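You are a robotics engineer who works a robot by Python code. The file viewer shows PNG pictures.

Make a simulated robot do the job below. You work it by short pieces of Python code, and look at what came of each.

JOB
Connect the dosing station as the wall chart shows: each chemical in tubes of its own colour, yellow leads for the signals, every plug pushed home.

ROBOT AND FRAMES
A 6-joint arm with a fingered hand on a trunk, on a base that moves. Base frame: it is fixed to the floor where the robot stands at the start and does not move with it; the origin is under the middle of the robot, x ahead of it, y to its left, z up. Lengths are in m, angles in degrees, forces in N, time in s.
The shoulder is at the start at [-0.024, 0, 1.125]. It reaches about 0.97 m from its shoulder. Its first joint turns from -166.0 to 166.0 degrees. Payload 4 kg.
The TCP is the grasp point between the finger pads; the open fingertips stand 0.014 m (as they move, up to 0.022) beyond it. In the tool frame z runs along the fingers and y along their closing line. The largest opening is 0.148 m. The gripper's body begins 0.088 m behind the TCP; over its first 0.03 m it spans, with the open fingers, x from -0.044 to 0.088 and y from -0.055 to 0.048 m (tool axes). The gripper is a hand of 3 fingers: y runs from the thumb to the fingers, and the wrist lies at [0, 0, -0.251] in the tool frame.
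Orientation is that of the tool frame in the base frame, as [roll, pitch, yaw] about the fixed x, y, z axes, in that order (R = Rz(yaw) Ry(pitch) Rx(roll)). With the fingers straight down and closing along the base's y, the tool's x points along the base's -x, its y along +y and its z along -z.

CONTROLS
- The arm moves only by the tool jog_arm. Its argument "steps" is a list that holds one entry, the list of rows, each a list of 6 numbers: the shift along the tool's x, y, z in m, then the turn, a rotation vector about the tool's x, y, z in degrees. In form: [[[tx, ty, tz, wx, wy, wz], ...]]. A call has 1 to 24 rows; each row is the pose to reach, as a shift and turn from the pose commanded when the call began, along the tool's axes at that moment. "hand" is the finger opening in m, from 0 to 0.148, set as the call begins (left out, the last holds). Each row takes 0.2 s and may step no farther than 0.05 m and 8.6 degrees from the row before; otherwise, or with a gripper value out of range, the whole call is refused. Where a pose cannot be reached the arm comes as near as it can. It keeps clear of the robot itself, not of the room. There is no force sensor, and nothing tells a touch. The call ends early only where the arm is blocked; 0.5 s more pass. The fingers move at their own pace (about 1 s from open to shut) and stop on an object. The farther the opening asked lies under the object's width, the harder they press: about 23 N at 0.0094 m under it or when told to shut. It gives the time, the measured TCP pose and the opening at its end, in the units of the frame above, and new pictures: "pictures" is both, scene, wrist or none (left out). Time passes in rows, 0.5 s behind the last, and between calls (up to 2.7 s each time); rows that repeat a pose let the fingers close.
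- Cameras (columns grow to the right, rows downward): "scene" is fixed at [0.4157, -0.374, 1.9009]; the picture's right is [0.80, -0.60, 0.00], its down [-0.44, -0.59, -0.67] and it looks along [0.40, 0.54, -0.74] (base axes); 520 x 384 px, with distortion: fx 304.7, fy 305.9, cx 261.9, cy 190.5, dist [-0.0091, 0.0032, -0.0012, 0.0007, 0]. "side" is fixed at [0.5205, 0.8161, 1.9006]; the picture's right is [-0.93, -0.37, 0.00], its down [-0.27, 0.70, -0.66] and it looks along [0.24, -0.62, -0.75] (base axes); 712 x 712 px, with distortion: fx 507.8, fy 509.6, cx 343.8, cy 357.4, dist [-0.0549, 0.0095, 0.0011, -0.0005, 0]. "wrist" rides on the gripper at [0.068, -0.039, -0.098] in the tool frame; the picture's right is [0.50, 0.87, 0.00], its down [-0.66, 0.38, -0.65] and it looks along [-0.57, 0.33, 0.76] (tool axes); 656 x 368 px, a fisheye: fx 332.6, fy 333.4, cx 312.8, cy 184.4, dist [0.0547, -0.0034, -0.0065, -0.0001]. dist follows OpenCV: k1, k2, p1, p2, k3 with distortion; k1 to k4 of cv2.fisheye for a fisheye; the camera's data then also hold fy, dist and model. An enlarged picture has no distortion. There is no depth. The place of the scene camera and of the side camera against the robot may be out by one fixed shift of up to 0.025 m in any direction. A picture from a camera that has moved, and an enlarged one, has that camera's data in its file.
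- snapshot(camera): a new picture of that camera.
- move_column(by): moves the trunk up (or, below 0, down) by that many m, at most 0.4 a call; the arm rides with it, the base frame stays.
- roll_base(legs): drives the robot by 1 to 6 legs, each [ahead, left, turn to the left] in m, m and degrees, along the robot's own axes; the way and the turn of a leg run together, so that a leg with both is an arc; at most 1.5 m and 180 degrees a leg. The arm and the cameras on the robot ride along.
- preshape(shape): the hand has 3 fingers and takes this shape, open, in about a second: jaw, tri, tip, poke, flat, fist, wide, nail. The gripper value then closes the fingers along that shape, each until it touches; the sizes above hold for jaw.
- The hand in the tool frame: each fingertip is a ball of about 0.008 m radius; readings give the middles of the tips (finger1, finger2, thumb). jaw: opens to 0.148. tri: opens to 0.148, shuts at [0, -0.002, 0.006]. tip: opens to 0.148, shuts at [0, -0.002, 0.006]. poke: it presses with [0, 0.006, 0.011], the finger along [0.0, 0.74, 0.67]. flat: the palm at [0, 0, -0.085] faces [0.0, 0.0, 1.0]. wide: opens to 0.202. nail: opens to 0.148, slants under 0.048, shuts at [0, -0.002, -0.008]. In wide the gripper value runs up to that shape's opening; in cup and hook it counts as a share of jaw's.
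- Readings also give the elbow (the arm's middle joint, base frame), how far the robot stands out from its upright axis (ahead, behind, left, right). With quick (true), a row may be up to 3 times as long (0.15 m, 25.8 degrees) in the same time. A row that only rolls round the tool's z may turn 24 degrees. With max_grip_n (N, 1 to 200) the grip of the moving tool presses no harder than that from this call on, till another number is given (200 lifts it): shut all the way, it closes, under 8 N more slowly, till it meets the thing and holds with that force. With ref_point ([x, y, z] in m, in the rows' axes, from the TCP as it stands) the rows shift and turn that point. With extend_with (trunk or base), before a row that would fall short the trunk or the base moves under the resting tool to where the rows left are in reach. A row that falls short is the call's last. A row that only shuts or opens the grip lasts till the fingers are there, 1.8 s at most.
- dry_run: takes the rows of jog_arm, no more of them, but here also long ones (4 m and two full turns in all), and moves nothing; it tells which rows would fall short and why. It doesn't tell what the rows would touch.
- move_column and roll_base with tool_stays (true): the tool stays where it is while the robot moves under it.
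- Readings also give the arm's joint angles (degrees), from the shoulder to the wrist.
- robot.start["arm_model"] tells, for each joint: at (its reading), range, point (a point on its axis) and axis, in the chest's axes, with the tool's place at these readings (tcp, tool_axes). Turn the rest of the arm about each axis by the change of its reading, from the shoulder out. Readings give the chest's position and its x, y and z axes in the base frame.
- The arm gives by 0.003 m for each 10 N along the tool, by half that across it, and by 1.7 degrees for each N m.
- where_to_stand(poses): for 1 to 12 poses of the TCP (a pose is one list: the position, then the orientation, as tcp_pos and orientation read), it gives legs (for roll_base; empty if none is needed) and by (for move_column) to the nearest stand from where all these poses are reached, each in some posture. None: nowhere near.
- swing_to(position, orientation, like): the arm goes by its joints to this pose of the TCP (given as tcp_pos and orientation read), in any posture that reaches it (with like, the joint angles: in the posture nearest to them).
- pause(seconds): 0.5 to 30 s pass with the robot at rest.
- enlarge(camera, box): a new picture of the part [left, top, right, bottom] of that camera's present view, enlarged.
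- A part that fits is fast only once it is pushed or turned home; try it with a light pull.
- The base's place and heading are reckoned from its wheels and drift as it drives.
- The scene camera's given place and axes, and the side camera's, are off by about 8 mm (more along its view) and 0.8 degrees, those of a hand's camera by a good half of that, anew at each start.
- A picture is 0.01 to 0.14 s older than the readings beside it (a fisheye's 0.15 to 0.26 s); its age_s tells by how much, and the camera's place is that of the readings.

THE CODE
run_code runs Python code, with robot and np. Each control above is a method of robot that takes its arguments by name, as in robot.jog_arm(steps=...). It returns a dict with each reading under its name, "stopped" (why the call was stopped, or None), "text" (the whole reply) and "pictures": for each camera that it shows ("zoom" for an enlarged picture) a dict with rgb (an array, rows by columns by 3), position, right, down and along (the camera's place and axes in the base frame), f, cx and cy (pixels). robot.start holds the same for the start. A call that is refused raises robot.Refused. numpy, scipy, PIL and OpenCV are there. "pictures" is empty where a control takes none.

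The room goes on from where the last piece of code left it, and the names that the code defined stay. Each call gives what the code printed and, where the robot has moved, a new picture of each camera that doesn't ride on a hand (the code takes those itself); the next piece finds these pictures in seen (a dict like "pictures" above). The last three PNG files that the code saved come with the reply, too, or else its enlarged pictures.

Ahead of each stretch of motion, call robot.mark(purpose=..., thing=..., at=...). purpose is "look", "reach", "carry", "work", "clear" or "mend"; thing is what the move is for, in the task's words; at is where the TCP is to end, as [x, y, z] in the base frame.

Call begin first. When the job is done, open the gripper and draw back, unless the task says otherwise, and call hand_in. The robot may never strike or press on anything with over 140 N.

Request:
begin()

```text
The code runs in /workdir/runs/start0.
time: 0.0
tcp_pos: [0.3452, -0.002, 1.4155]
orientation: [180.0, 0.0, 179.9]
width: 0.1481
shape: jaw
fingertips: [[0.0717, 0.0411, 0.0069], [-0.0709, 0.0404, 0.0065], [0.0, -0.0818, 0.006]]
joint angles: [0.4, -3.2, 0.0, 62.6, 0.1, 113.0, -90.4]
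elbow: [0.042, -0.0017, 1.4993]
trunk travel left (down, up): [-0.275, 0.042]
robot x, y, heading: [0.0007, -0.0035, -0.0]
stands out: [0.428, 0.278, 0.34, 0.26]
chest position: [-0.0545, 0.0006, 1.1291]
chest axes: [[0.9912, 0.0, -0.1322], [0.0, 1.0, 0.0], [0.1322, 0.0, 0.9912]]
at 0 s; pictures: scene, side
```

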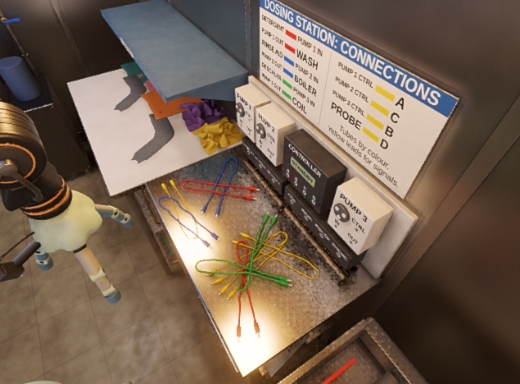

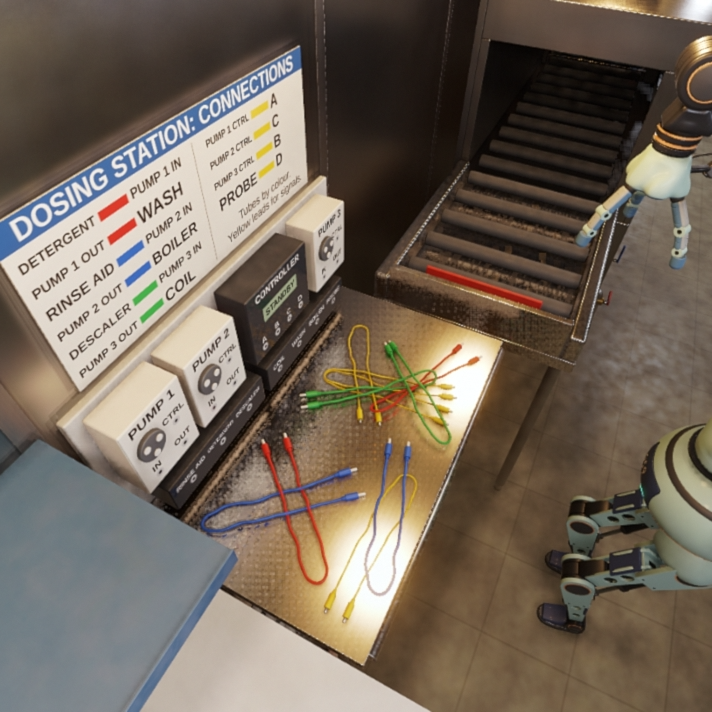

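```python
import json
print(robot.start.keys())
print(robot.start['arm_model'])
for k,v in robot.start['pictures'].items():
    print(k,{a:b for a,b in v.items() if a!='rgb'})
from PIL import Image
def save(p,name):
    Image.fromarray(p['rgb']).save(name)
r=robot.enlarge(camera='side',box=[0,30,360,390]); save(r['pictures']['zoom'],'a.png')
print({a:b for a,b in r['pictures']['zoom'].items() if a!='rgb'}, r['pictures']['zoom']['rgb'].shape)
r=robot.enlarge(camera='side',box=[60,300,300,540]); save(r['pictures']['zoom'],'b.png')
r=robot.enlarge(camera='side',box=[190,180,390,400]); save(r['pictures']['zoom'],'c.png')
```

```text
dict_keys(['stopped', 'text', 'time', 'tcp_pos', 'orientation', 'width', 'shape', 'fingertips', 'joint angles', 'elbow', 'trunk travel left (down, up)', 'robot x, y, heading', 'stands out', 'chest position', 'chest axes', 'pictures', 'arm_model'])
{'at': [0.43, -3.22, 0.0, 62.57, 0.08, 112.98, -90.37], 'range': [[-164.0, 164.0], [-84.0, 118.0], [0.0, 0.0], [2.0, 147.0], [-164.0, 164.0], [-115.0, 115.0], [-172.0, 172.0]], 'point': [[0.03, 0.0, -0.1675], [0.03, 0.0, 0.0], [0.0237, 0.0001, 0.1121], [0.0469, -0.0001, 0.3759], [0.1227, -0.0007, 0.465], [0.3249, -0.0022, 0.5848], [0.3342, -0.0022, 0.5155]], 'axis': [[0.0, 0.0, -1.0], [0.0076, 1.0, 0.0], [0.0, 0.0, 0.0], [0.0076, 1.0, 0.0], [0.8603, -0.0065, 0.5098], [0.0069, 1.0, 0.0012], [0.1334, 0.0002, -0.9911]], 'slides': [False, False, False, False, False, False, False], 'tcp': [0.3583, -0.0022, 0.3364], 'tool_axes': [[-0.9911, 0.0005, -0.1334], [0.0005, 1.0, 0.0003], [0.1334, 0.0002, -0.9911]]}
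scene {'position': array([ 0.4157, -0.374 ,  1.9009]), 'right': array([ 0.8014, -0.5982,  0.    ]), 'down': array([-0.442 , -0.5922, -0.6737]), 'along': array([ 0.403 ,  0.5399, -0.739 ]), 'f': 304.7, 'cx': 261.9, 'cy': 190.5, 'fy': 305.9, 'dist': array([-0.0091,  0.0032, -0.0012,  0.0007,  0.    ]), 'model': 'radial', 'age_s': 0.093}
wrist {'position': array([ 0.276 , -0.0419,  1.5129]), 'right': array([-0.499 ,  0.8666, -0.0027]), 'down': array([0.6538, 0.3785, 0.6552]), 'along': array([ 0.5689,  0.3252, -0.7554]), 'f': 332.6, 'cx': 312.8, 'cy': 184.4, 'fy': 333.4, 'dist': array([ 0.0547, -0.0034, -0.0065, -0.0001]), 'model': 'fisheye', 'age_s': 0.185}
side {'position': array([0.5205, 0.8161, 1.9006]), 'right': array([-0.9302, -0.367 ,  0.    ]), 'down': array([-0.2745,  0.6958, -0.6638]), 'along': array([ 0.2436, -0.6175, -0.7479]), 'f': 507.8, 'cx': 343.8, 'cy': 357.4, 'fy': 509.6, 'dist': array([-0.0549,  0.0095,  0.0011, -0.0005,  0.    ]), 'model': 'radial', 'age_s': 0.091}
{'position': array([0.5205, 0.8161, 1.9006]), 'right': array([-0.9302, -0.367 ,  0.    ]), 'down': array([-0.2745,  0.6958, -0.6638]), 'along': array([ 0.2436, -0.6175, -0.7479]), 'f': 961.0, 'cx': 680.3, 'cy': 648.2, 'age_s': 0.091} (712, 712, 3)
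at 0 s; pictures: a.png, b.png, c.png
```

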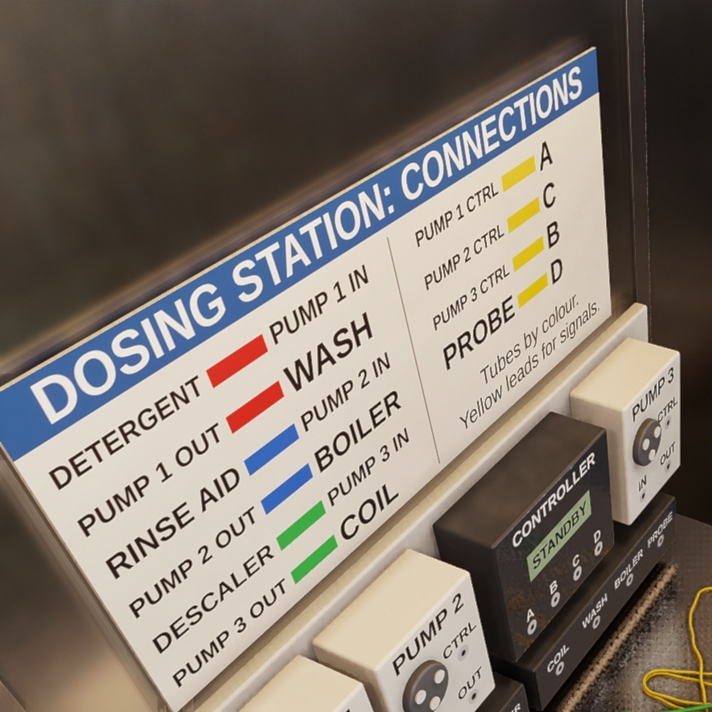

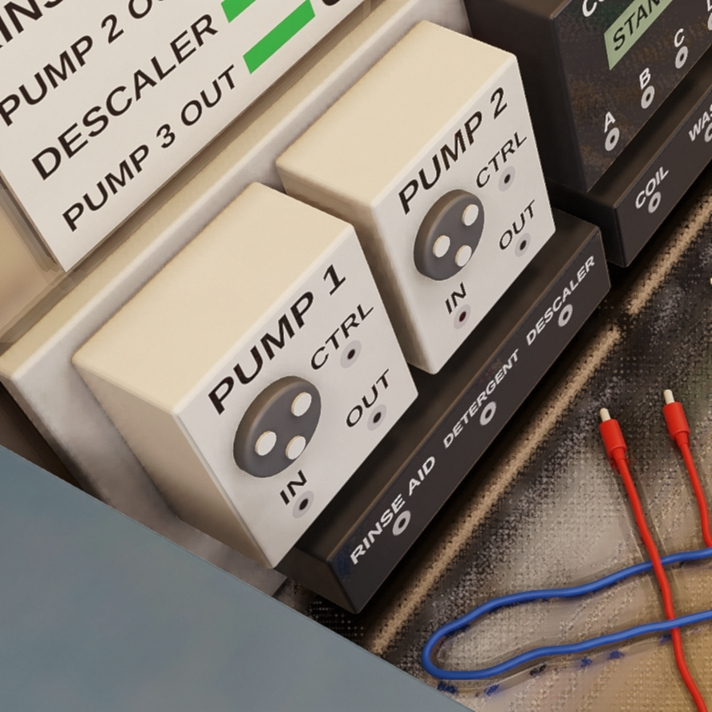

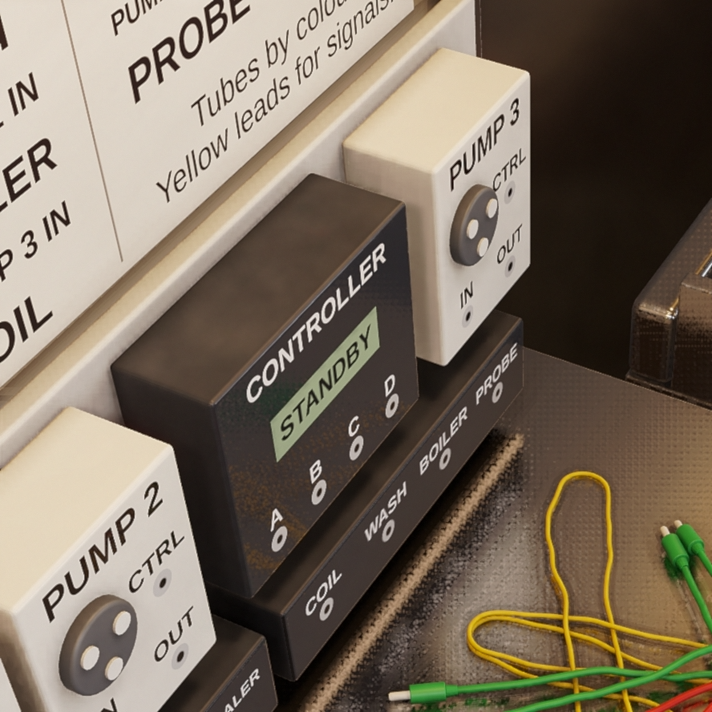

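```python
Z={}
def zoom(cam,box,name):
    r=robot.enlarge(camera=cam,box=box); p=r['pictures']['zoom']; save(p,name+'.png'); Z[name]=p; return p
zoom('side',[285,300,505,500],'s_pile')
zoom('side',[190,420,430,640],'s_left')
zoom('scene',[185,195,335,345],'c_pile')
```

```text
at 0 s; pictures: s_pile.png, s_left.png, c_pile.png
```

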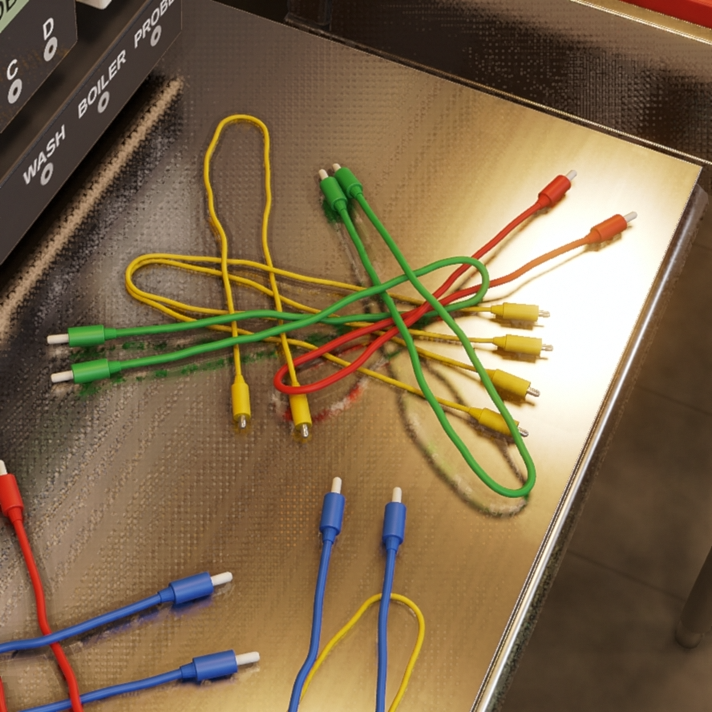

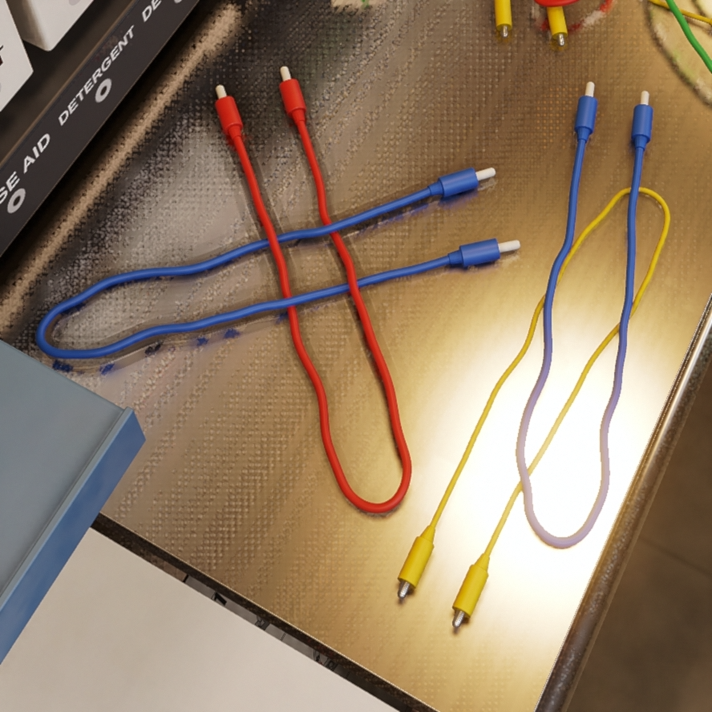

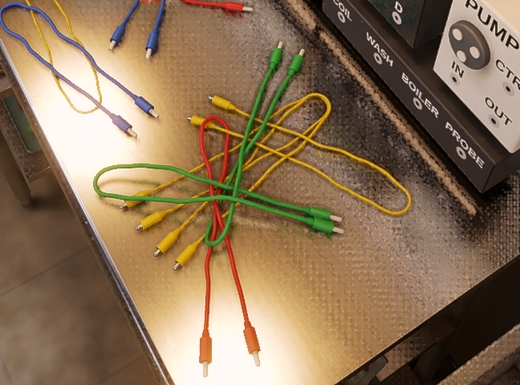

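```python
zoom('scene',[150,145,270,255],'c_left')
zoom('scene',[225,70,325,200],'c_p12')
zoom('scene',[275,130,395,290],'c_p3')
```

```text
at 0 s; pictures: c_left.png, c_p12.png, c_p3.png
```

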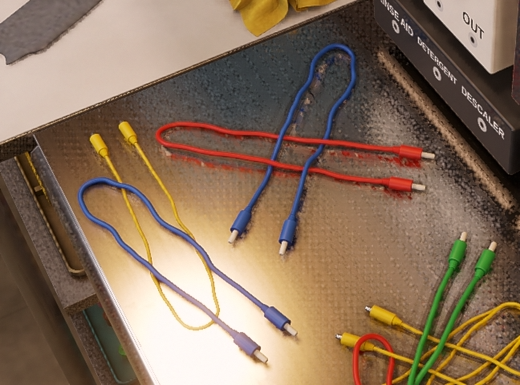

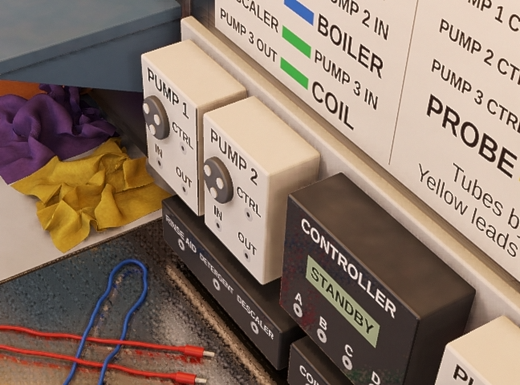

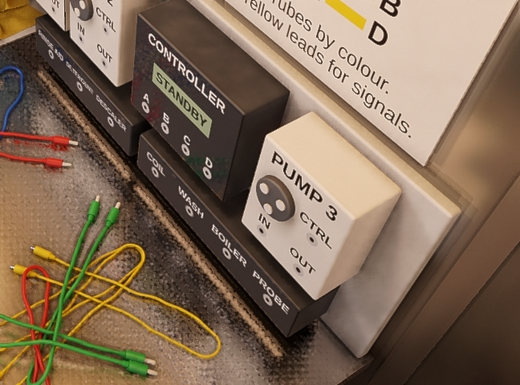

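```python
import cv2
np.set_printoptions(precision=4,suppress=True,linewidth=150)
def ray(p,u,v):
    if 'dist' in p and p.get('dist') is not None:
        K=np.array([[p['f'],0,p['cx']],[0,p.get('fy',p['f']),p['cy']],[0,0,1.]])
        pt=np.array([[[u,v]]],float)
        if p['model']=='fisheye': n=cv2.fisheye.undistortPoints(pt,K,np.array(p['dist']))[0,0]
        else: n=cv2.undistortPoints(pt,K,np.array(p['dist']))[0,0]
    else: n=np.array([(u-p['cx'])/p['f'],(v-p['cy'])/p['f']])
    d=n[0]*p['right']+n[1]*p['down']+p['along']
    return np.array(p['position'],float),d/np.linalg.norm(d)
def proj(p,X):
    X=np.atleast_2d(X)-p['position']
    c=np.stack([X@p['right'],X@p['down'],X@p['along']],1)
    if 'dist' in p and p.get('dist') is not None:
        K=np.array([[p['f'],0,p['cx']],[0,p.get('fy',p['f']),p['cy']],[0,0,1.]])
        if p['model']=='fisheye': return cv2.fisheye.projectPoints(c[:,None,:],np.zeros(3),np.zeros(3),K,np.array(p['dist']))[0][:,0]
        return cv2.projectPoints(c,np.zeros(3),np.zeros(3),K,np.array(p['dist']))[0][:,0]
    return np.stack([p['cx']+p['f']*c[:,0]/c[:,2],p['cy']+p['f']*c[:,1]/c[:,2]],1)
def tri(rays):
    A=np.zeros((3,3));b=np.zeros(3)
    for o,d in rays:
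        M=np.eye(3)-np.outer(d,d);A+=M;b+=M@o
    X=np.linalg.solve(A,b)
    return X,[np.linalg.norm(np.cross(X-o,d)) for o,d in rays]
def hit(r,z=None,n=None,c=None):
    o,d=r
    if z is not None: n=np.array([0,0,1.]);c=z
    return o+d*(c-o@n)/(d@n)
zoom('side',[60,300,300,540],'s_p12'); zoom('side',[190,180,390,400],'s_p3')
S={'P1IN':(('s_p12',303,504),('c_p12',159,161)),'P1OUT':(('s_p12',377,417),('c_p12',184,189)),'P1CTRL':(('s_p12',351,354),('c_p12',182,151)),
'P2IN':(('s_p12',461,316),('c_p12',218,226)),'P2OUT':(('s_p12',523,244),('c_p12',247,256)),'P2CTRL':(('s_p12',507,178),('c_p12',249,215)),
'RINSE':(('s_p12',401,523),('c_p12',181,243)),'DET':(('s_p12',488,413),('c_p12',217,285)),'DESC':(('s_p12',565,315),('c_p12',255,329)),
'A':(('s_p3',279,539),('c_p3',146,107)),'B':(('s_p3',319,492),('c_p3',165,128)),'C':(('s_p3',356,447),('c_p3',186,150)),'D':(('s_p3',392,405),('c_p3',208,173)),
'COIL':(('s_p3',326,608),('c_p3',155,172)),'WASH':(('s_p3',388,531),('c_p3',189,211)),'BOILER':(('s_p3',445,459),('c_p3',227,253)),'PROBE':(('s_p3',497,392),('c_p3',267,299)),
'P3IN':(('s_p3',467,316),('c_p3',261,231)),'P3OUT':(('s_p3',510,266),('c_p3',298,269)),'P3CTRL':(('s_p3',510,192),('c_p3',312,239))}
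S0={}
for k,obs in S.items():
    X,e=tri([ray(Z[n],u,v) for n,u,v in obs]); S0[k]=X; print(k,X,np.round(e,4))
PL={'R1a':(('s_left',229,112),('c_left',410,152)),'R1b':(('s_left',292,95),('c_left',401,184)),
'B1a':(('s_left',459,183),('c_left',288,230)),'B1b':(('s_left',479,253),('c_left',241,221)),
'B2a':(('s_left',587,113),('c_left',276,317)),'B2b':(('s_left',643,122),('c_left',246,344)),
'Y1a':(('s_left',416,560),('c_left',127,132)),'Y1b':(('s_left',470,590),('c_left',98,144)),
'G1a':(('s_pile',86,336),('c_pile',275,57)),'G1b':(('s_pile',90,372),('c_pile',297,63)),
'G2a':(('s_pile',333,193),('c_pile',319,214)),'G2b':(('s_pile',348,182),('c_pile',322,226)),
'R2a':(('s_pile',555,189),('c_pile',251,340)),'R2b':(('s_pile',609,227),('c_pile',205,348)),
'Y2a':(('s_pile',241,400),('c_pile',223,104)),'Y2b':(('s_pile',301,410),('c_pile',200,122)),
'Y3a':(('s_pile',517,311),('c_pile',184,257)),'Y3b':(('s_pile',521,345),('c_pile',166,243)),'Y4a':(('s_pile',510,383),('c_pile',151,221)),'Y4b':(('s_pile',495,420),('c_pile',133,201))}
for k,obs in PL.items():
    X,e=tri([ray(Z[n],u,v) for n,u,v in obs]); print(k,X,np.round(e,4))
save(robot.start['pictures']['wrist'],'w.png')
```

```text
P1IN [0.9758 0.5353 1.1351] [0.01 0.01]
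P1OUT [0.9711 0.4668 1.1304] [0.0096 0.0096]
P1CTRL [0.9707 0.4652 1.1946] [0.008 0.008]
P2IN [0.965  0.3795 1.1262] [0.009 0.009]
P2OUT [0.9592 0.3104 1.1246] [0.0098 0.0098]
P2CTRL [0.9595 0.3091 1.1915] [0.01 0.01]
RINSE [0.9722 0.4825 1.0224] [0.0097 0.0097]
DET [0.9654 0.384  1.0158] [0.0095 0.0095]
DESC [0.9575 0.2864 1.012 ] [0.0094 0.0094]
A [0.9504 0.1983 1.1212] [0.0105 0.0105]
B [0.9456 0.1491 1.1202] [0.0102 0.0102]
C [0.9419 0.0994 1.119 ] [0.0102 0.0102]
D [0.9377 0.0498 1.1179] [0.0106 0.0106]
COIL [0.9463 0.1602 1.0106] [0.0099 0.0099]
WASH [0.9384 0.0722 1.0078] [0.0103 0.0103]
BOILER [ 0.931  -0.0165  1.0064] [0.0112 0.0112]
PROBE [ 0.9224 -0.1039  1.0063] [0.0109 0.0109]
P3IN [ 0.9269 -0.0623  1.116 ] [0.0101 0.0101]
P3OUT [ 0.9204 -0.1307  1.1163] [0.011 0.011]
P3CTRL [ 0.9205 -0.1333  1.1834] [0.0109 0.0109]
R1a [0.8939 0.3417 0.963 ] [0.0079 0.0079]
R1b [0.8583 0.3098 0.9592] [0.0076 0.0076]
B1a [0.7172 0.3316 0.9578] [0.0082 0.0082]
B1b [0.6835 0.3761 0.9563] [0.0066 0.0066]
B2a [0.6493 0.2418 0.9538] [0.0065 0.0065]
B2b [0.6083 0.233  0.9519] [0.0059 0.0059]
Y1a [0.6435 0.5767 0.9622] [0.0029 0.0029]
Y1b [0.6074 0.5802 0.9614] [0.0025 0.0025]
G1a [0.8498 0.1831 0.9747] [0.0003 0.0003]
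G1b [0.8685 0.1768 0.9329] [0.0194 0.0194]
G2a [ 0.7437 -0.0399  0.9485] [0.0089 0.0089]
G2b [ 0.7362 -0.0551  0.949 ] [0.0089 0.0089]
R2a [ 0.5812 -0.1124  0.9435] [0.0088 0.0088]
R2b [ 0.5328 -0.0875  0.9437] [0.0089 0.0089]
Y2a [0.7413 0.1752 0.9491] [0.0082 0.0082]
Y2b [0.698  0.169  0.9505] [0.0075 0.0075]
Y3a [0.5761 0.0198 0.9419] [0.0055 0.0055]
Y3b [0.5667 0.0494 0.9415] [0.0066 0.0066]
Y4a [0.5663 0.0863 0.9421] [0.0071 0.0071]
Y4b [0.5648 0.1238 0.9441] [0.0037 0.0037]
at 0 s; pictures: s_p12.png, s_p3.png, w.png
```

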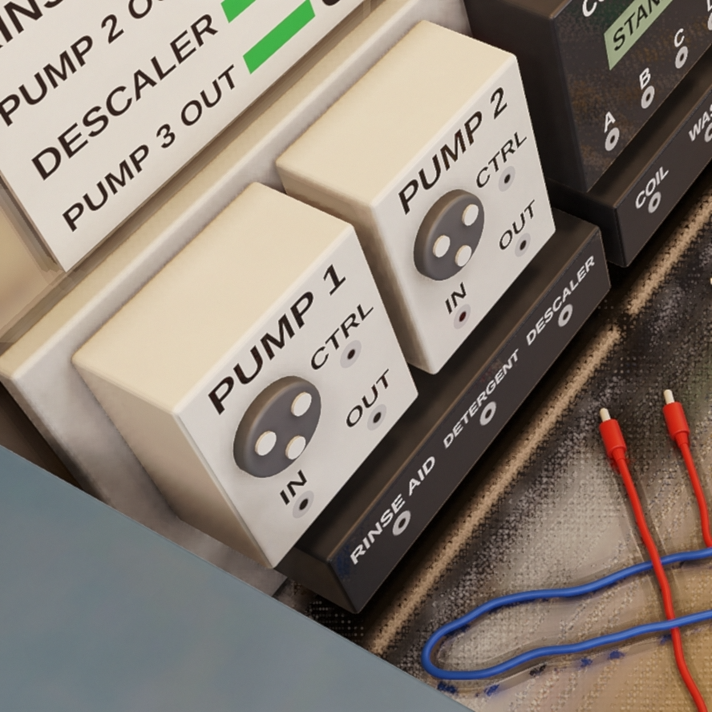

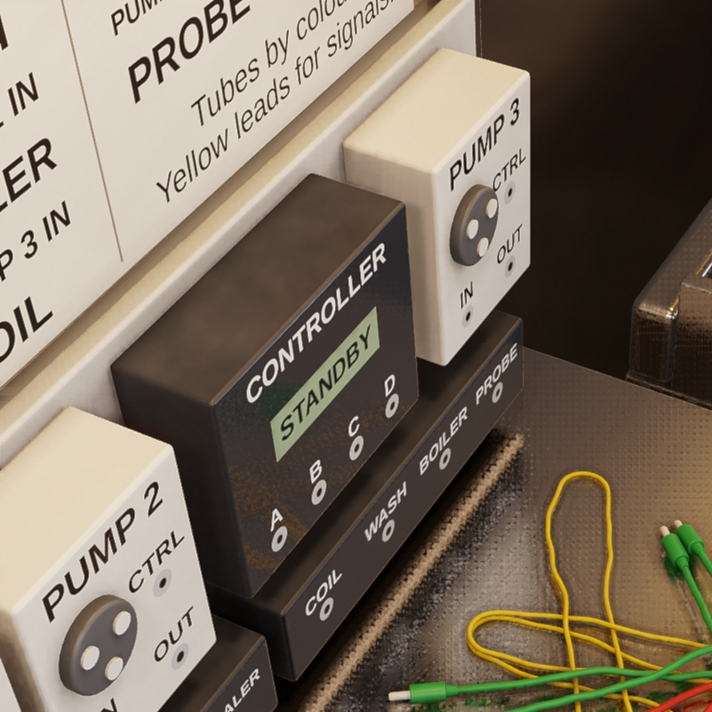

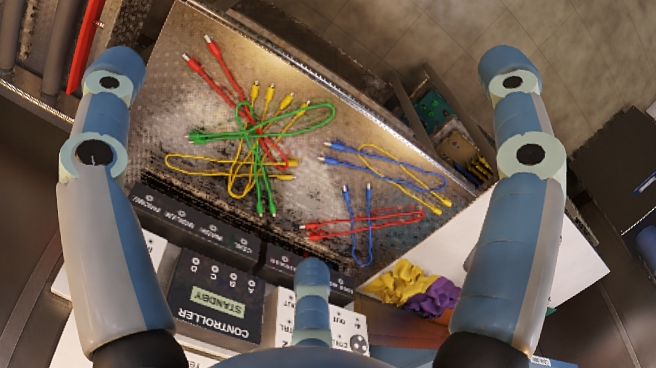

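```python
import time
zoom('side',[325,455,385,515],'s_b1')
zoom('side',[310,580,370,640],'s_y1')
zoom('wrist',[0,0,656,368],'w0')
print(robot.start['text'])
```

```text
time: 0.0
tcp_pos: [0.3452, -0.002, 1.4155]
orientation: [180.0, 0.0, 179.9]
width: 0.1481
shape: jaw
fingertips: [[0.0717, 0.0411, 0.0069], [-0.0709, 0.0404, 0.0065], [0.0, -0.0818, 0.006]]
joint angles: [0.4, -3.2, 0.0, 62.6, 0.1, 113.0, -90.4]
elbow: [0.042, -0.0017, 1.4993]
trunk travel left (down, up): [-0.275, 0.042]
robot x, y, heading: [0.0007, -0.0035, -0.0]
stands out: [0.428, 0.278, 0.34, 0.26]
chest position: [-0.0545, 0.0006, 1.1291]
chest axes: [[0.9912, 0.0, -0.1322], [0.0, 1.0, 0.0], [0.1322, 0.0, 0.9912]]
at 0 s; pictures: s_b1.png, s_y1.png, w0.png
```

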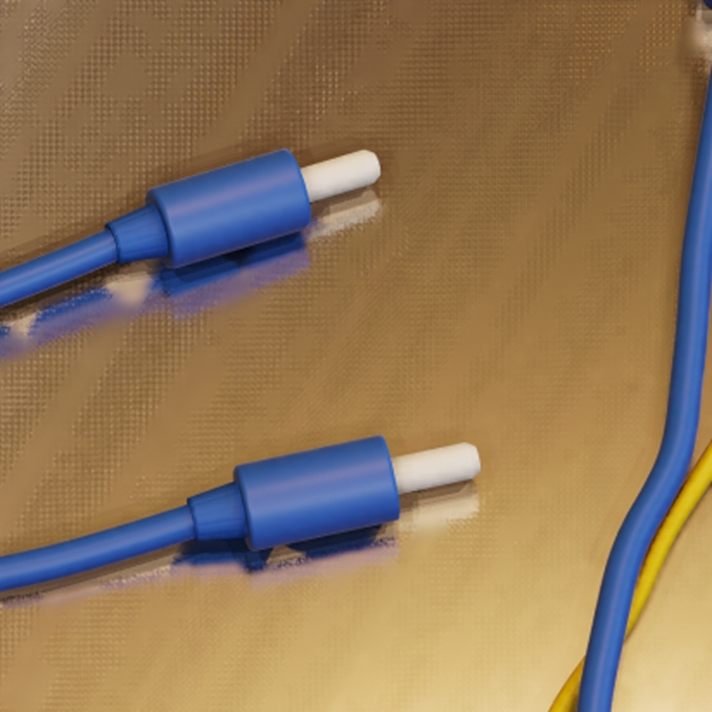

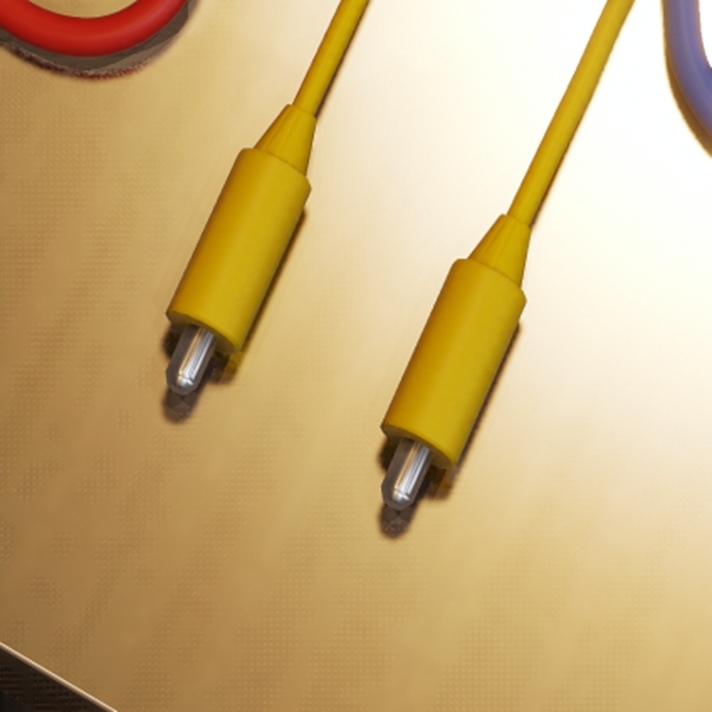

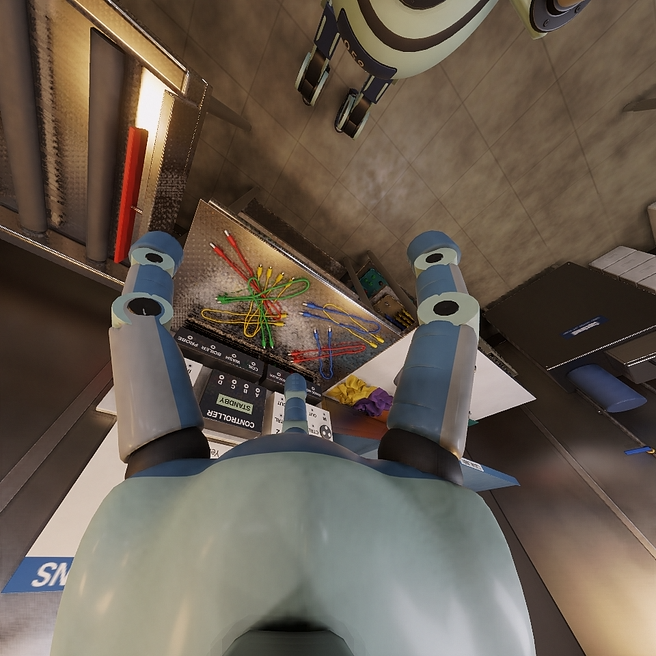

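```python
def P(n,u,v,z): return hit(ray(Z[n],u,v),z=z)
z=0.957
p=Z['s_b1']; print(p['f'])
a=P('s_b1',243,507,z);b=P('s_b1',393,478,z);c=P('s_b1',480,461,z);d=P('s_b1',192,519,z)
D=np.dot(a-p['position'],p['along'])
print('body',np.linalg.norm(a-b),'pin',np.linalg.norm(c-b),'relief',np.linalg.norm(a-d),'dia',83*D/p['f'],'pin dia',37*D/p['f'],'cable',33*D/p['f'])
p=Z['s_y1']
a=P('s_y1',490,280,z);b=P('s_y1',419,447,z);c=P('s_y1',397,505,z);d=P('s_y1',516,222,z)
D=np.dot(a-p['position'],p['along'])
print('body',np.linalg.norm(a-b),'pin',np.linalg.norm(c-b),'relief',np.linalg.norm(a-d),'dia',79*D/p['f'],'pin dia',35*D/p['f'],'cable',23*D/p['f'])
zoom('side',[560,120,712,290],'s_hand')
zoom('scene',[0,170,150,320],'c_hand')
zoom('side',[170,455,210,495],'s_sock')
```

```text
5992.3
body 0.02600160918787901 pin 0.015171236863454177 relief 0.008885291189268665 dia 0.014032301970567627 pin dia 0.006255363529048218 cable 0.005579108012394357
body 0.02548120486019342 pin 0.008485161585701293 relief 0.009150380109930946 dia 0.011921557542041683 pin dia 0.00528170270849948 cable 0.003470833208442516
at 0 s; pictures: s_hand.png, c_hand.png, s_sock.png
```

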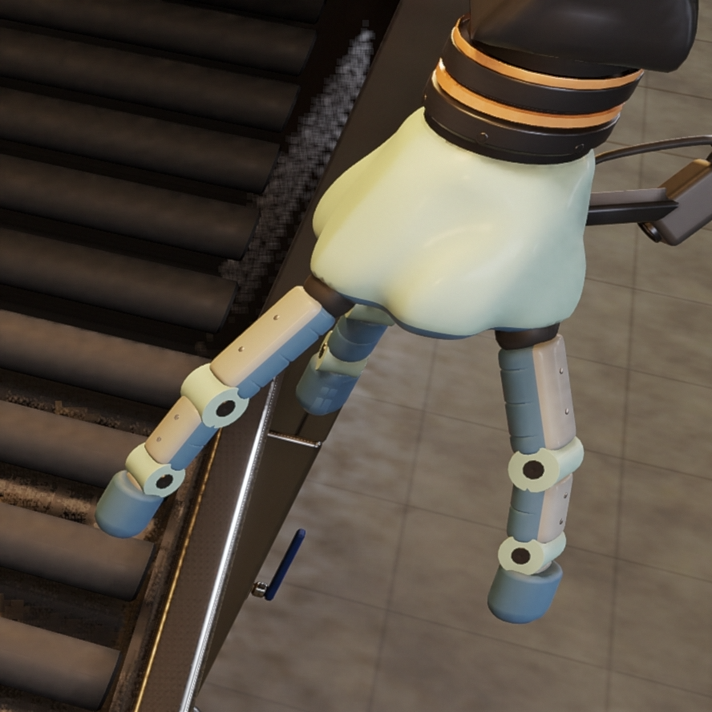

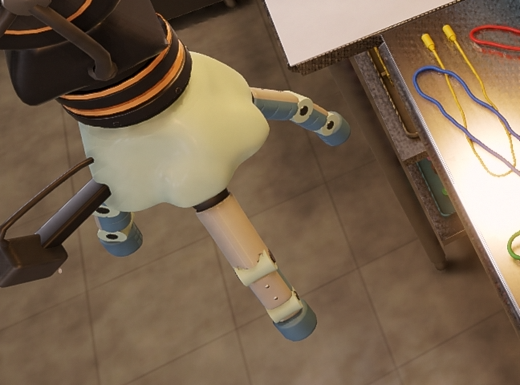

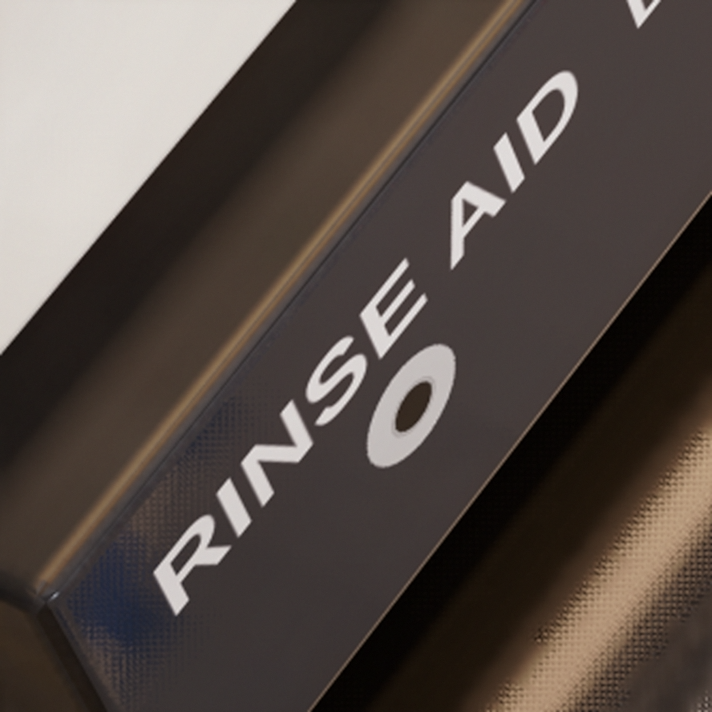

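```python
from scipy.spatial.transform import Rotation as Rot
from scipy.optimize import least_squares
from scipy import ndimage as ndi
from PIL import ImageDraw
RAW={k:robot.start['pictures'][k] for k in ['side','scene','wrist']}
SZ={'side':(712,712),'scene':(520,384),'wrist':(656,368)}
def zuv(cam,u,v,h):
    W,H=SZ[cam]; hv=h*H/W if cam=='scene' else h
    l=int(round(np.clip(u-h,0,W-2*h)));t=int(round(np.clip(v-hv,0,H-2*hv)))
    return robot.enlarge(camera=cam,box=[l,t,l+int(2*h),t+int(round(2*hv))])['pictures']['zoom']
def z2raw(cam,p,u,v):
    o,d=ray(p,u,v); return proj(RAW[cam],o+d)[0]
def find_hole(p,uv,rad):
    g=p['rgb'].astype(float).mean(2); g=ndi.gaussian_filter(g,1)
    u,v=uv; yy,xx=np.mgrid[:g.shape[0],:g.shape[1]]
    win=(xx-u)**2+(yy-v)**2<(3.0*rad)**2
    hi=np.percentile(g[win],90); lo=g[win].min()
    m=(g<lo+0.45*(min(hi,170)-lo))&win
    lab,n=ndi.label(m); best=None
    for i in range(1,n+1):
        mm=lab==i
        if (ndi.binary_dilation(mm)&~win).any(): continue
        a=mm.sum()
        if a<0.15*rad*rad: continue
        cy,cx=ndi.center_of_mass(ndi.binary_fill_holes(mm)); sc=np.hypot(cx-u,cy-v)
        if best is None or sc<best[0]: best=(sc,cx,cy,a)
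    return best
OBS={}; tiles=[]
for k,obs in S.items():
    for (n,u,v),cam in zip(obs,['side','scene']):
        uv=z2raw(cam,Z[n],u,v); p=zuv(cam,uv[0],uv[1],30 if cam=='side' else 24)
        o,d=ray(Z[n],u,v); q=proj(p,o+d)[0]
        D=(S0[k]-p['position'])@p['along']; rad=0.0036*p['f']/D
        b=find_hole(p,q,rad)
        im=Image.fromarray(p['rgb']); 
        if b: 
            OBS[k,cam]=({a:c for a,c in p.items() if a!='rgb'},b[1],b[2]); q=b[1:3]
        t=im.crop((int(q[0]-3*rad),int(q[1]-3*rad),int(q[0]+3*rad),int(q[1]+3*rad))).resize((100,100)); tiles.append(t)
        if not b: print('none',k,cam)
def sheet(tiles,nc,name):
    w,h=tiles[0].size; nr=(len(tiles)+nc-1)//nc; im=Image.new('RGB',(w*nc,h*nr))
    for i,t in enumerate(tiles): im.paste(t,((i%nc)*w,(i//nc)*h))
    im.save(name)
sheet(tiles,8,'socks.png')
zoom('wrist',[120,170,380,368],'w_panel')
zoom('wrist',[150,20,470,280],'w_tab')
```

```text
at 0 s; pictures: socks.png, w_panel.png, w_tab.png
```

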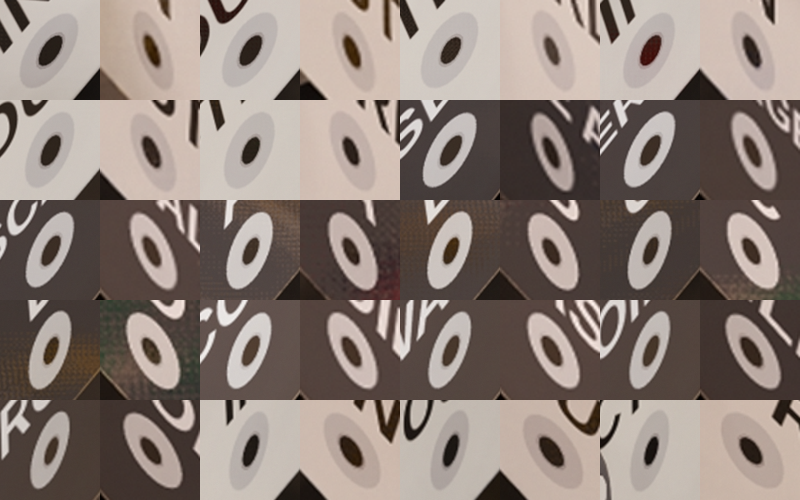

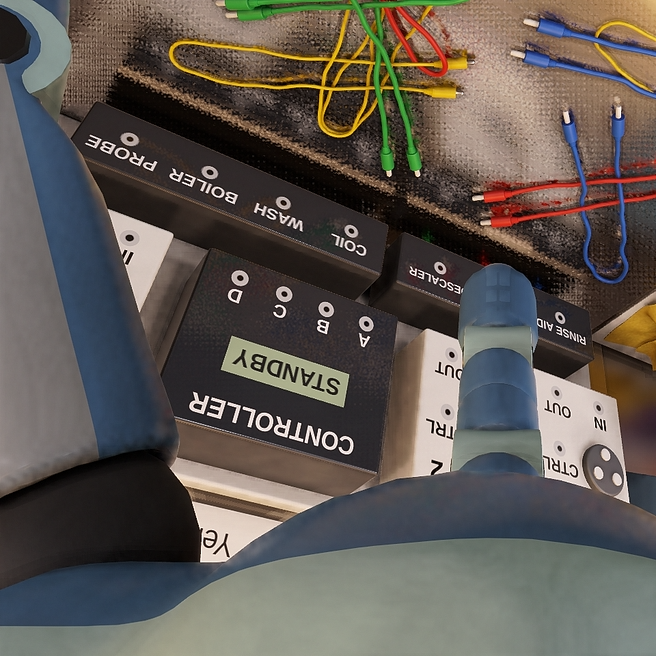

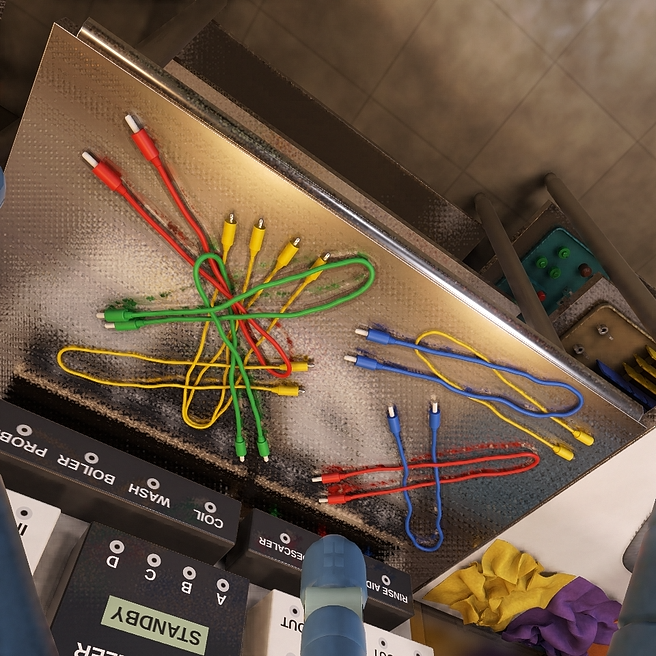

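```python
def unit(v): v=np.array(v,float); return v/np.linalg.norm(v)
def basis(a):
    e1=unit(np.cross(a,[0.01,0.02,1.])); return e1,np.cross(a,e1)
# profiles: s from the body's front face, forward positive
MOD={'tube':dict(body=[(-0.026,0.0066),(-0.0256,0.007),(-0.0004,0.007),(0,0.0066)],pin=[(0,0.00315),(0.0135,0.00315),(0.015,0.002)],rel=[(-0.035,0.0034),(-0.026,0.005)],L=0.026,R=0.007,pl=0.015),
     'sig':dict(body=[(-0.026,0.0057),(-0.0256,0.006),(-0.0004,0.006),(0,0.0057)],pin=[(0,0.00265),(0.0075,0.00265),(0.009,0.0015)],rel=[(-0.035,0.0022),(-0.026,0.0045)],L=0.026,R=0.006,pl=0.009)}
def ring_pts(prof,c,a,n=48):
    e1,e2=basis(a); t=np.linspace(0,2*np.pi,n,endpoint=False)
    loc=np.concatenate([np.stack([np.full(n,s),r*np.cos(t),r*np.sin(t)],1) for s,r in prof])
    return loc,c+loc@np.stack([a,e1,e2])
def hull(p,prof,c,a):
    loc,X=ring_pts(prof,c,a); uv=proj(p,X); idx=cv2.convexHull(uv.astype(np.float32),returnPoints=False)[:,0]
    return loc[idx],uv[idx]
def samples(p,m,c,a,step=5):
    H={k:hull(p,m[k],c,a) for k in ['body','pin','rel']}; out=[]
    for k,others in [('body',['pin','rel']),('pin',['body'])]:
        loc,uv=H[k]; cen=uv.mean(0); n=len(uv)
        seg=np.linalg.norm(np.roll(uv,-1,0)-uv,axis=1); cum=np.r_[0,np.cumsum(seg)]
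        for s in np.arange(0,cum[-1],step):
            i=min(np.searchsorted(cum,s,'right')-1,n-1); f=(s-cum[i])/max(seg[i],1e-9); j=(i+1)%n
            q=uv[i]*(1-f)+uv[j]*f; t=(uv[j]-uv[i])/max(seg[i],1e-9); nr=np.array([t[1],-t[0]])
            if nr@(q-cen)<0: nr=-nr
            if any(cv2.pointPolygonTest(H[o][1].astype(np.float32),(float(q[0]),float(q[1])),True)>-3 for o in others): continue
            out.append((k,loc[i]*(1-f)+loc[j]*f,q,nr))
    return out,H
def colscore(rgb,col):
    f=rgb.astype(float)+8; r,g,b=f[...,0],f[...,1],f[...,2]; s=r+g+b
    if col=='red': return (r-np.maximum(g,b))/s*3
    if col=='green': return (g-np.maximum(r,b))/s*4
    if col=='blue': return (b-0.7*g-0.3*r)/s*4
    if col=='yellow': return (np.minimum(r,g*1.25)-b)/s*3
def edges(p,col,smp,rng):
    if '_f' not in p:
        p['_f']=ndi.gaussian_filter(p['rgb'].astype(float),(1,1,0))/255
    key='_c'+col
    if key not in p: p[key]=ndi.gaussian_filter(colscore(p['rgb'],col),1)
    ts=np.arange(-rng-1,rng+1.01,0.5); res=[]
    Hh,Ww=p[key].shape
    for k,loc,q,nr in smp:
        pts=q+ts[:,None]*nr
        if pts.min()<0 or pts[:,0].max()>Ww-1 or pts[:,1].max()>Hh-1: continue
        co=[pts[:,1],pts[:,0]]
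        f=np.stack([ndi.map_coordinates(p['_f'][...,i],co,order=1) for i in range(3)],1)
        g=np.linalg.norm(f[4:]-f[:-4],axis=1)
        if k=='body':
            cs=ndi.map_coordinates(p[key],co,order=1); d=cs[:-4]-cs[4:]
            g=np.where(d>0,0.5*g+d,0.3*g)
        tt=ts[2:-2]; w=g*np.exp(-0.5*(tt/(rng*0.9))**2); i=np.argmax(w)
        if g[i]<0.05 or i==0 or i==len(g)-1: continue
        lo=max(i-3,0);hi=min(i+4,len(g)); ww=np.clip(g[lo:hi]-0.6*g[i],0,None)
        res.append((loc,q+nr*(ww@tt[lo:hi]/ww.sum()),nr,min(g[i]/0.2,1.0),k))
    return res
def fit_plug(ps,col,c,a,rngs=(2.5,1.5,1.0,0.6,0.5),pw=(0.004,0.2),masks=None,m=None):
    m=m or MOD['sig' if col=='yellow' else 'tube']; c=np.array(c,float); a=unit(a); c0=c.copy(); a0=a.copy()
    for rg in rngs:
        E=[]
        for ip,p in enumerate(ps):
            sc=p['f']/((c-p['position'])@p['along'])/1000  # px per mm
            smp,_=samples(p,m,c,a,step=max(2,0.8*sc))
            if masks and masks[ip] is not None: smp=[s for s in smp if not masks[ip](s[2],s[1])]
            e=edges(p,col,smp,max(2.5,rg*sc))
            if e: E.append((p,sc,np.array([x[0] for x in e]),np.array([x[1] for x in e]),np.array([x[2] for x in e]),np.array([x[3] for x in e])))
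        e1,e2=basis(a); B=np.stack([a,e1,e2])
        def f(x):
            R=Rot.from_rotvec(x[3]*e1+x[4]*e2).as_matrix(); out=[]
            for p,sc,loc,q,nr,w in E:
                out.append(((proj(p,c+x[:3]+loc@B@R.T)-q)*nr).sum(1)/sc*w)
            out.append((c+x[:3]-c0)/pw[0]*0.15); out.append((R@a-a0)/pw[1]*0.15)
            return np.concatenate(out)
        s=least_squares(f,np.zeros(5),loss='cauchy',f_scale=max(0.12,rg*0.25),x_scale=[1e-3]*3+[0.05]*2)
        c=c+s.x[:3]; a=unit(Rot.from_rotvec(s.x[3]*e1+s.x[4]*e2).apply(a))
    return c,a,float(np.mean(np.abs(s.fun)<0.25))
def overlay(p,col,c,a,size=240,half=0.03,m=None,extra=None):
    m=m or MOD['sig' if col=='yellow' else 'tube']
    q=proj(p,c-0.008*a)[0]; h=half*p['f']/((c-p['position'])@p['along']); k=size/(2*h)
    M=np.array([[k,0,-(q[0]-h)*k],[0,k,-(q[1]-h)*k]]); im=cv2.warpAffine(p['rgb'],M,(size,size),flags=cv2.INTER_AREA if k<1 else cv2.INTER_CUBIC)
    for part in ['body','pin']:
        uv=hull(p,m[part],c,a)[1]*k+M[:,2]
        cv2.polylines(im,[np.round(uv*16).astype(np.int32)],True,(255,0,255),1,cv2.LINE_AA,4)
    for X in (extra if extra is not None else []):
        uv=proj(p,X)[0]*k+M[:,2]; cv2.drawMarker(im,(int(round(uv[0])),int(round(uv[1]))),(0,255,255),cv2.MARKER_CROSS,7,1)
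    return Image.fromarray(im)
# rough picks (body middle, pin tip) in three cameras
PK={'R1a':('red',[('s_left',229,112,219,86),('c_left',410,152,435,157),('w_tab',330,478,312,480)]),
'B1b':('blue',[('s_left',479,253,519,245),('c_left',241,221,230,241),('w_tab',435,409,434,396)]),
'B2a':('blue',[('s_left',587,113,590,83),('c_left',276,317,297,335),('w_tab',366,363,344,357)]),
'B2b':('blue',[('s_left',643,122,645,91),('c_left',246,344,268,361),('w_tab',379,336,356,330)]),
'G1b':('green',[('s_pile',90,372,52,378),('c_pile',275,57,281,42),('w_tab',263,448,265,462)]),
'R2a':('red',[('s_pile',555,189,575,171),('c_pile',251,340,259,366),('w_tab',107,175,85,154)]),
'R2b':('red',[('s_pile',609,227,636,214),('c_pile',205,348,205,377),('w_tab',144,145,128,115)])}
TIP={}; tiles=[]
for k,(col,obs) in PK.items():
    for (n,u,v,ut,vt),cam in zip(obs,['side','scene','wrist']):
        uv=z2raw(cam,Z[n],u,v); p=zuv(cam,uv[0],uv[1],{'side':32,'scene':26,'wrist':32}[cam])
        zz={'side':0.953,'scene':0.953,'wrist':0.953}[cam]
        mid=hit(ray(Z[n],u,v),z=zz); tp=hit(ray(Z[n],ut,vt),z=zz); a=unit(tp-mid); c=mid+0.013*a
        c,a,q=fit_plug([p],col,c,a,pw=(0.003,0.05))
        tiles.append(overlay(p,col,c,a,size=150)); 
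        uv=proj(p,c)[0]; OBS[k,cam]=({a_:c_ for a_,c_ in p.items() if a_ in('position','right','down','along','f','cx','cy')},uv[0],uv[1]); print(k,cam,c,a,round(q,2))
sheet(tiles,6,'fit.png')
```

```text
R1a side [0.8936 0.3364 0.9604] [ 0.6826 -0.7234 -0.1041] 0.93
R1a scene [0.9171 0.3397 0.953 ] [ 0.718  -0.6841 -0.1287] 0.57
R1a wrist [0.8559 0.2688 0.9248] [ 0.6594 -0.7511 -0.0326] 0.67
B1b side [0.6673 0.3653 0.948 ] [-0.8393 -0.5411  0.0529] 0.98
B1b scene [0.6764 0.3618 0.9629] [-0.779  -0.6214  0.0831] 0.76
B1b wrist [0.6552 0.3266 0.9238] [-0.785  -0.6116 -0.0984] 0.67
B2a side [0.6451 0.2348 0.9574] [ 0.1879 -0.9822 -0.0026] 1.0
B2a scene [0.6578 0.2256 0.9561] [ 0.1679 -0.9825  0.0805] 0.78
B2a wrist [0.6464 0.2004 0.9198] [ 0.1758 -0.9838  0.0358] 0.79
B2b side [0.605  0.225  0.9541] [ 0.2112 -0.9764 -0.0453] 1.0
B2b scene [0.6184 0.2218 0.9476] [ 0.2146 -0.9767 -0.0077] 0.86
B2b wrist [0.6143 0.1977 0.9051] [ 0.2266 -0.9716 -0.0683] 0.74
G1b side [0.8525 0.204  0.9533] [ 0.8563  0.5076 -0.0957] 0.78
G1b scene [0.8721 0.203  0.954 ] [0.8128 0.5797 0.0572] 0.86
G1b wrist [0.8406 0.1682 0.9345] [ 0.8161  0.5772 -0.0284] 0.93
R2a side [ 0.5689 -0.1424  0.9212] [-0.3892 -0.9206  0.033 ] 0.87
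R2a scene [ 0.5831 -0.1299  0.9567] [-0.3436 -0.9332 -0.1056] 0.95
R2a wrist [ 0.5844 -0.1514  0.8918] [-0.3671 -0.93   -0.0153] 0.95
R2b side [ 0.5165 -0.0962  0.9421] [-0.5937 -0.8043  0.0255] 0.96
R2b scene [ 0.5302 -0.108   0.966 ] [-0.5668 -0.8231 -0.034 ] 0.98
R2b wrist [ 0.5193 -0.1207  0.9205] [-0.5609 -0.8271 -0.0355] 0.84
at 0 s; pictures: fit.png
```

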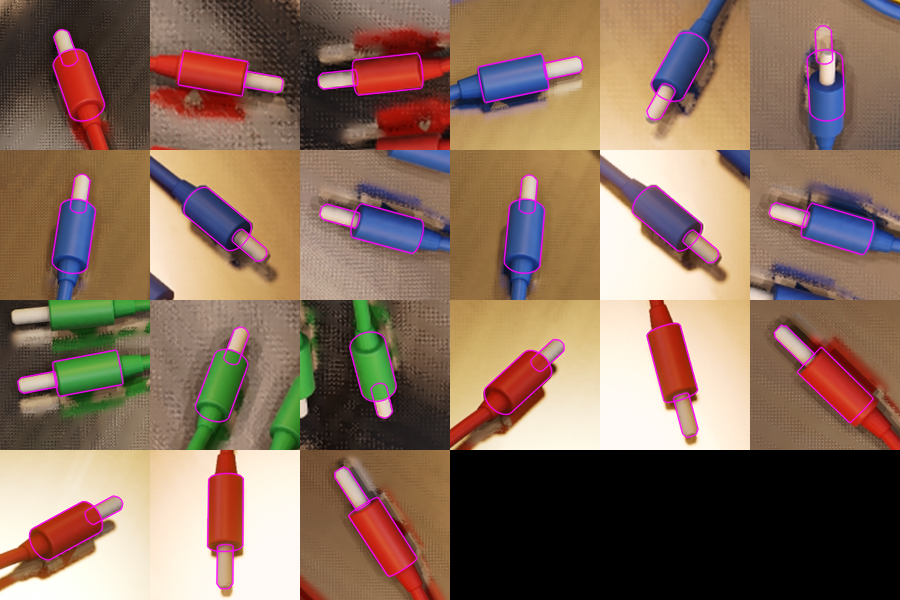

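```python
del OBS['B1b','wrist']
def strip(p): return {a:c for a,c in p.items() if a in('position','right','down','along','f','cx','cy')}
WP={'PROBE':(129,139),'BOILER':(209,172),'WASH':(283,203),'COIL':(351,231),'DESC':(440,267),'RINSE':(560,317),'D':(239,278),'C':(284,294),'B':(326,309),'A':(366,324),'P3IN':(129,237),'P2OUT':(452,354),'P2CTRL':(447,411),'P1OUT':(556,392),'P1IN':(598,408),'P1CTRL':(560,448)}
tiles=[]
for k,(u,v) in WP.items():
    uv=z2raw('wrist',Z['w_panel'],u,v); p=zuv('wrist',uv[0],uv[1],28)
    o,d=ray(Z['w_panel'],u,v); q=proj(p,o+d)[0]; D=(S0[k]-p['position'])@p['along']; rad=0.0036*p['f']/D
    b=find_hole(p,q,rad)
    if b: OBS[k,'wrist']=(strip(p),b[1],b[2]); q=b[1:3]
    else: print('none',k)
    tiles.append(Image.fromarray(p['rgb']).crop((int(q[0]-3*rad),int(q[1]-3*rad),int(q[0]+3*rad),int(q[1]+3*rad))).resize((80,80)))
sheet(tiles,8,'socks.png')
names=sorted({k for k,c in OBS}); cams=['side','scene','wrist']
def corr(p,x):
    R=Rot.from_rotvec(x[3:6]).as_matrix(); q=dict(p); q['position']=p['position']+x[:3]
    for a in('right','down','along'): q[a]=R@p[a]
    return q
X0=np.array([tri([ray(*OBS[k,c]) for c in cams if (k,c) in OBS])[0] for k in names])
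rows=[['RINSE','DET','DESC'],['COIL','WASH','BOILER','PROBE'],['A','B','C','D']]
def fba(x,verbose=False):
    C=x[:18].reshape(3,6); sh=x[18:21]; X=x[21:].reshape(-1,3); out=[]
    for (k,c),(p,u,v) in OBS.items():
        q=corr(p,C[cams.index(c)]); Xk=X[names.index(k)]; D=(Xk-q['position'])@q['along']
        r=(proj(q,Xk)[0]-[u,v])*D/q['f']/(0.0002 if k in S else 0.0003); out.append(r)
        if verbose and np.abs(r).max()>1.5: print(k,c,r)
    for i in range(2): out+= [(C[i,:3]-sh)/0.006,C[i,3:]/0.009]
    out+=[sh/0.015,C[2,:3]/0.003,C[2,3:]/0.005]
    for rw in rows:
        z=np.array([X[names.index(k),2] for k in rw]); out.append((z-z.mean())/0.0002)
    z=np.array([X[names.index(k),2] for k in ['B2a','B2b','B1b','R2a','R2b']]); out.append((z-z.mean())/0.0005)
    return np.concatenate(out)
s=least_squares(fba,np.r_[np.zeros(21),X0.ravel()],loss='soft_l1',x_scale=0.001)
fba(s.x,True); C=s.x[:18].reshape(3,6); print(C, s.x[18:21], np.sqrt(np.mean(s.fun**2)))
XB=dict(zip(names,s.x[21:].reshape(-1,3)))
for k in list(S)+list(PK): print(k,XB[k])
```

```text
R1a scene [1.7646 3.827 ]
R1a wrist [ 31.4977 108.093 ]
[[-0.0002 -0.0101 -0.0211 -0.0015 -0.0009  0.0089]
 [ 0.0014  0.0007 -0.0261 -0.0237  0.0128 -0.0105]
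 [-0.      0.0002  0.0005 -0.0014  0.0003 -0.0001]] [ 0.0005 -0.004  -0.0223] 8.20464781078629
P1IN [0.9892 0.517  1.0766]
P1OUT [0.9829 0.448  1.0766]
P1CTRL [0.9826 0.447  1.146 ]
P2IN [0.9745 0.3593 1.0767]
P2OUT [0.9681 0.2902 1.0767]
P2CTRL [0.9679 0.2892 1.1461]
RINSE [0.9843 0.4627 0.9627]
DET [0.9752 0.364  0.9627]
DESC [0.966  0.2654 0.9627]
A [0.9576 0.1767 1.0768]
B [0.953  0.1274 1.0768]
C [0.9485 0.0781 1.0768]
D [0.9438 0.0288 1.0768]
COIL [0.954  0.1372 0.9629]
WASH [0.9458 0.0484 0.9629]
BOILER [ 0.9376 -0.0404  0.9629]
PROBE [ 0.9294 -0.1293  0.9629]
P3IN [ 0.9334 -0.0847  1.0769]
P3OUT [ 0.9269 -0.1538  1.0769]
P3CTRL [ 0.9267 -0.1547  1.1463]
R1a [0.9126 0.3102 0.9048]
B1b [0.6757 0.3449 0.906 ]
B2a [0.655  0.2053 0.906 ]
B2b [0.6135 0.1968 0.906 ]
G1b [0.8684 0.1778 0.906 ]
R2a [ 0.5777 -0.1496  0.9057]
R2b [ 0.5253 -0.1236  0.9057]
at 0 s; pictures: socks.png
```

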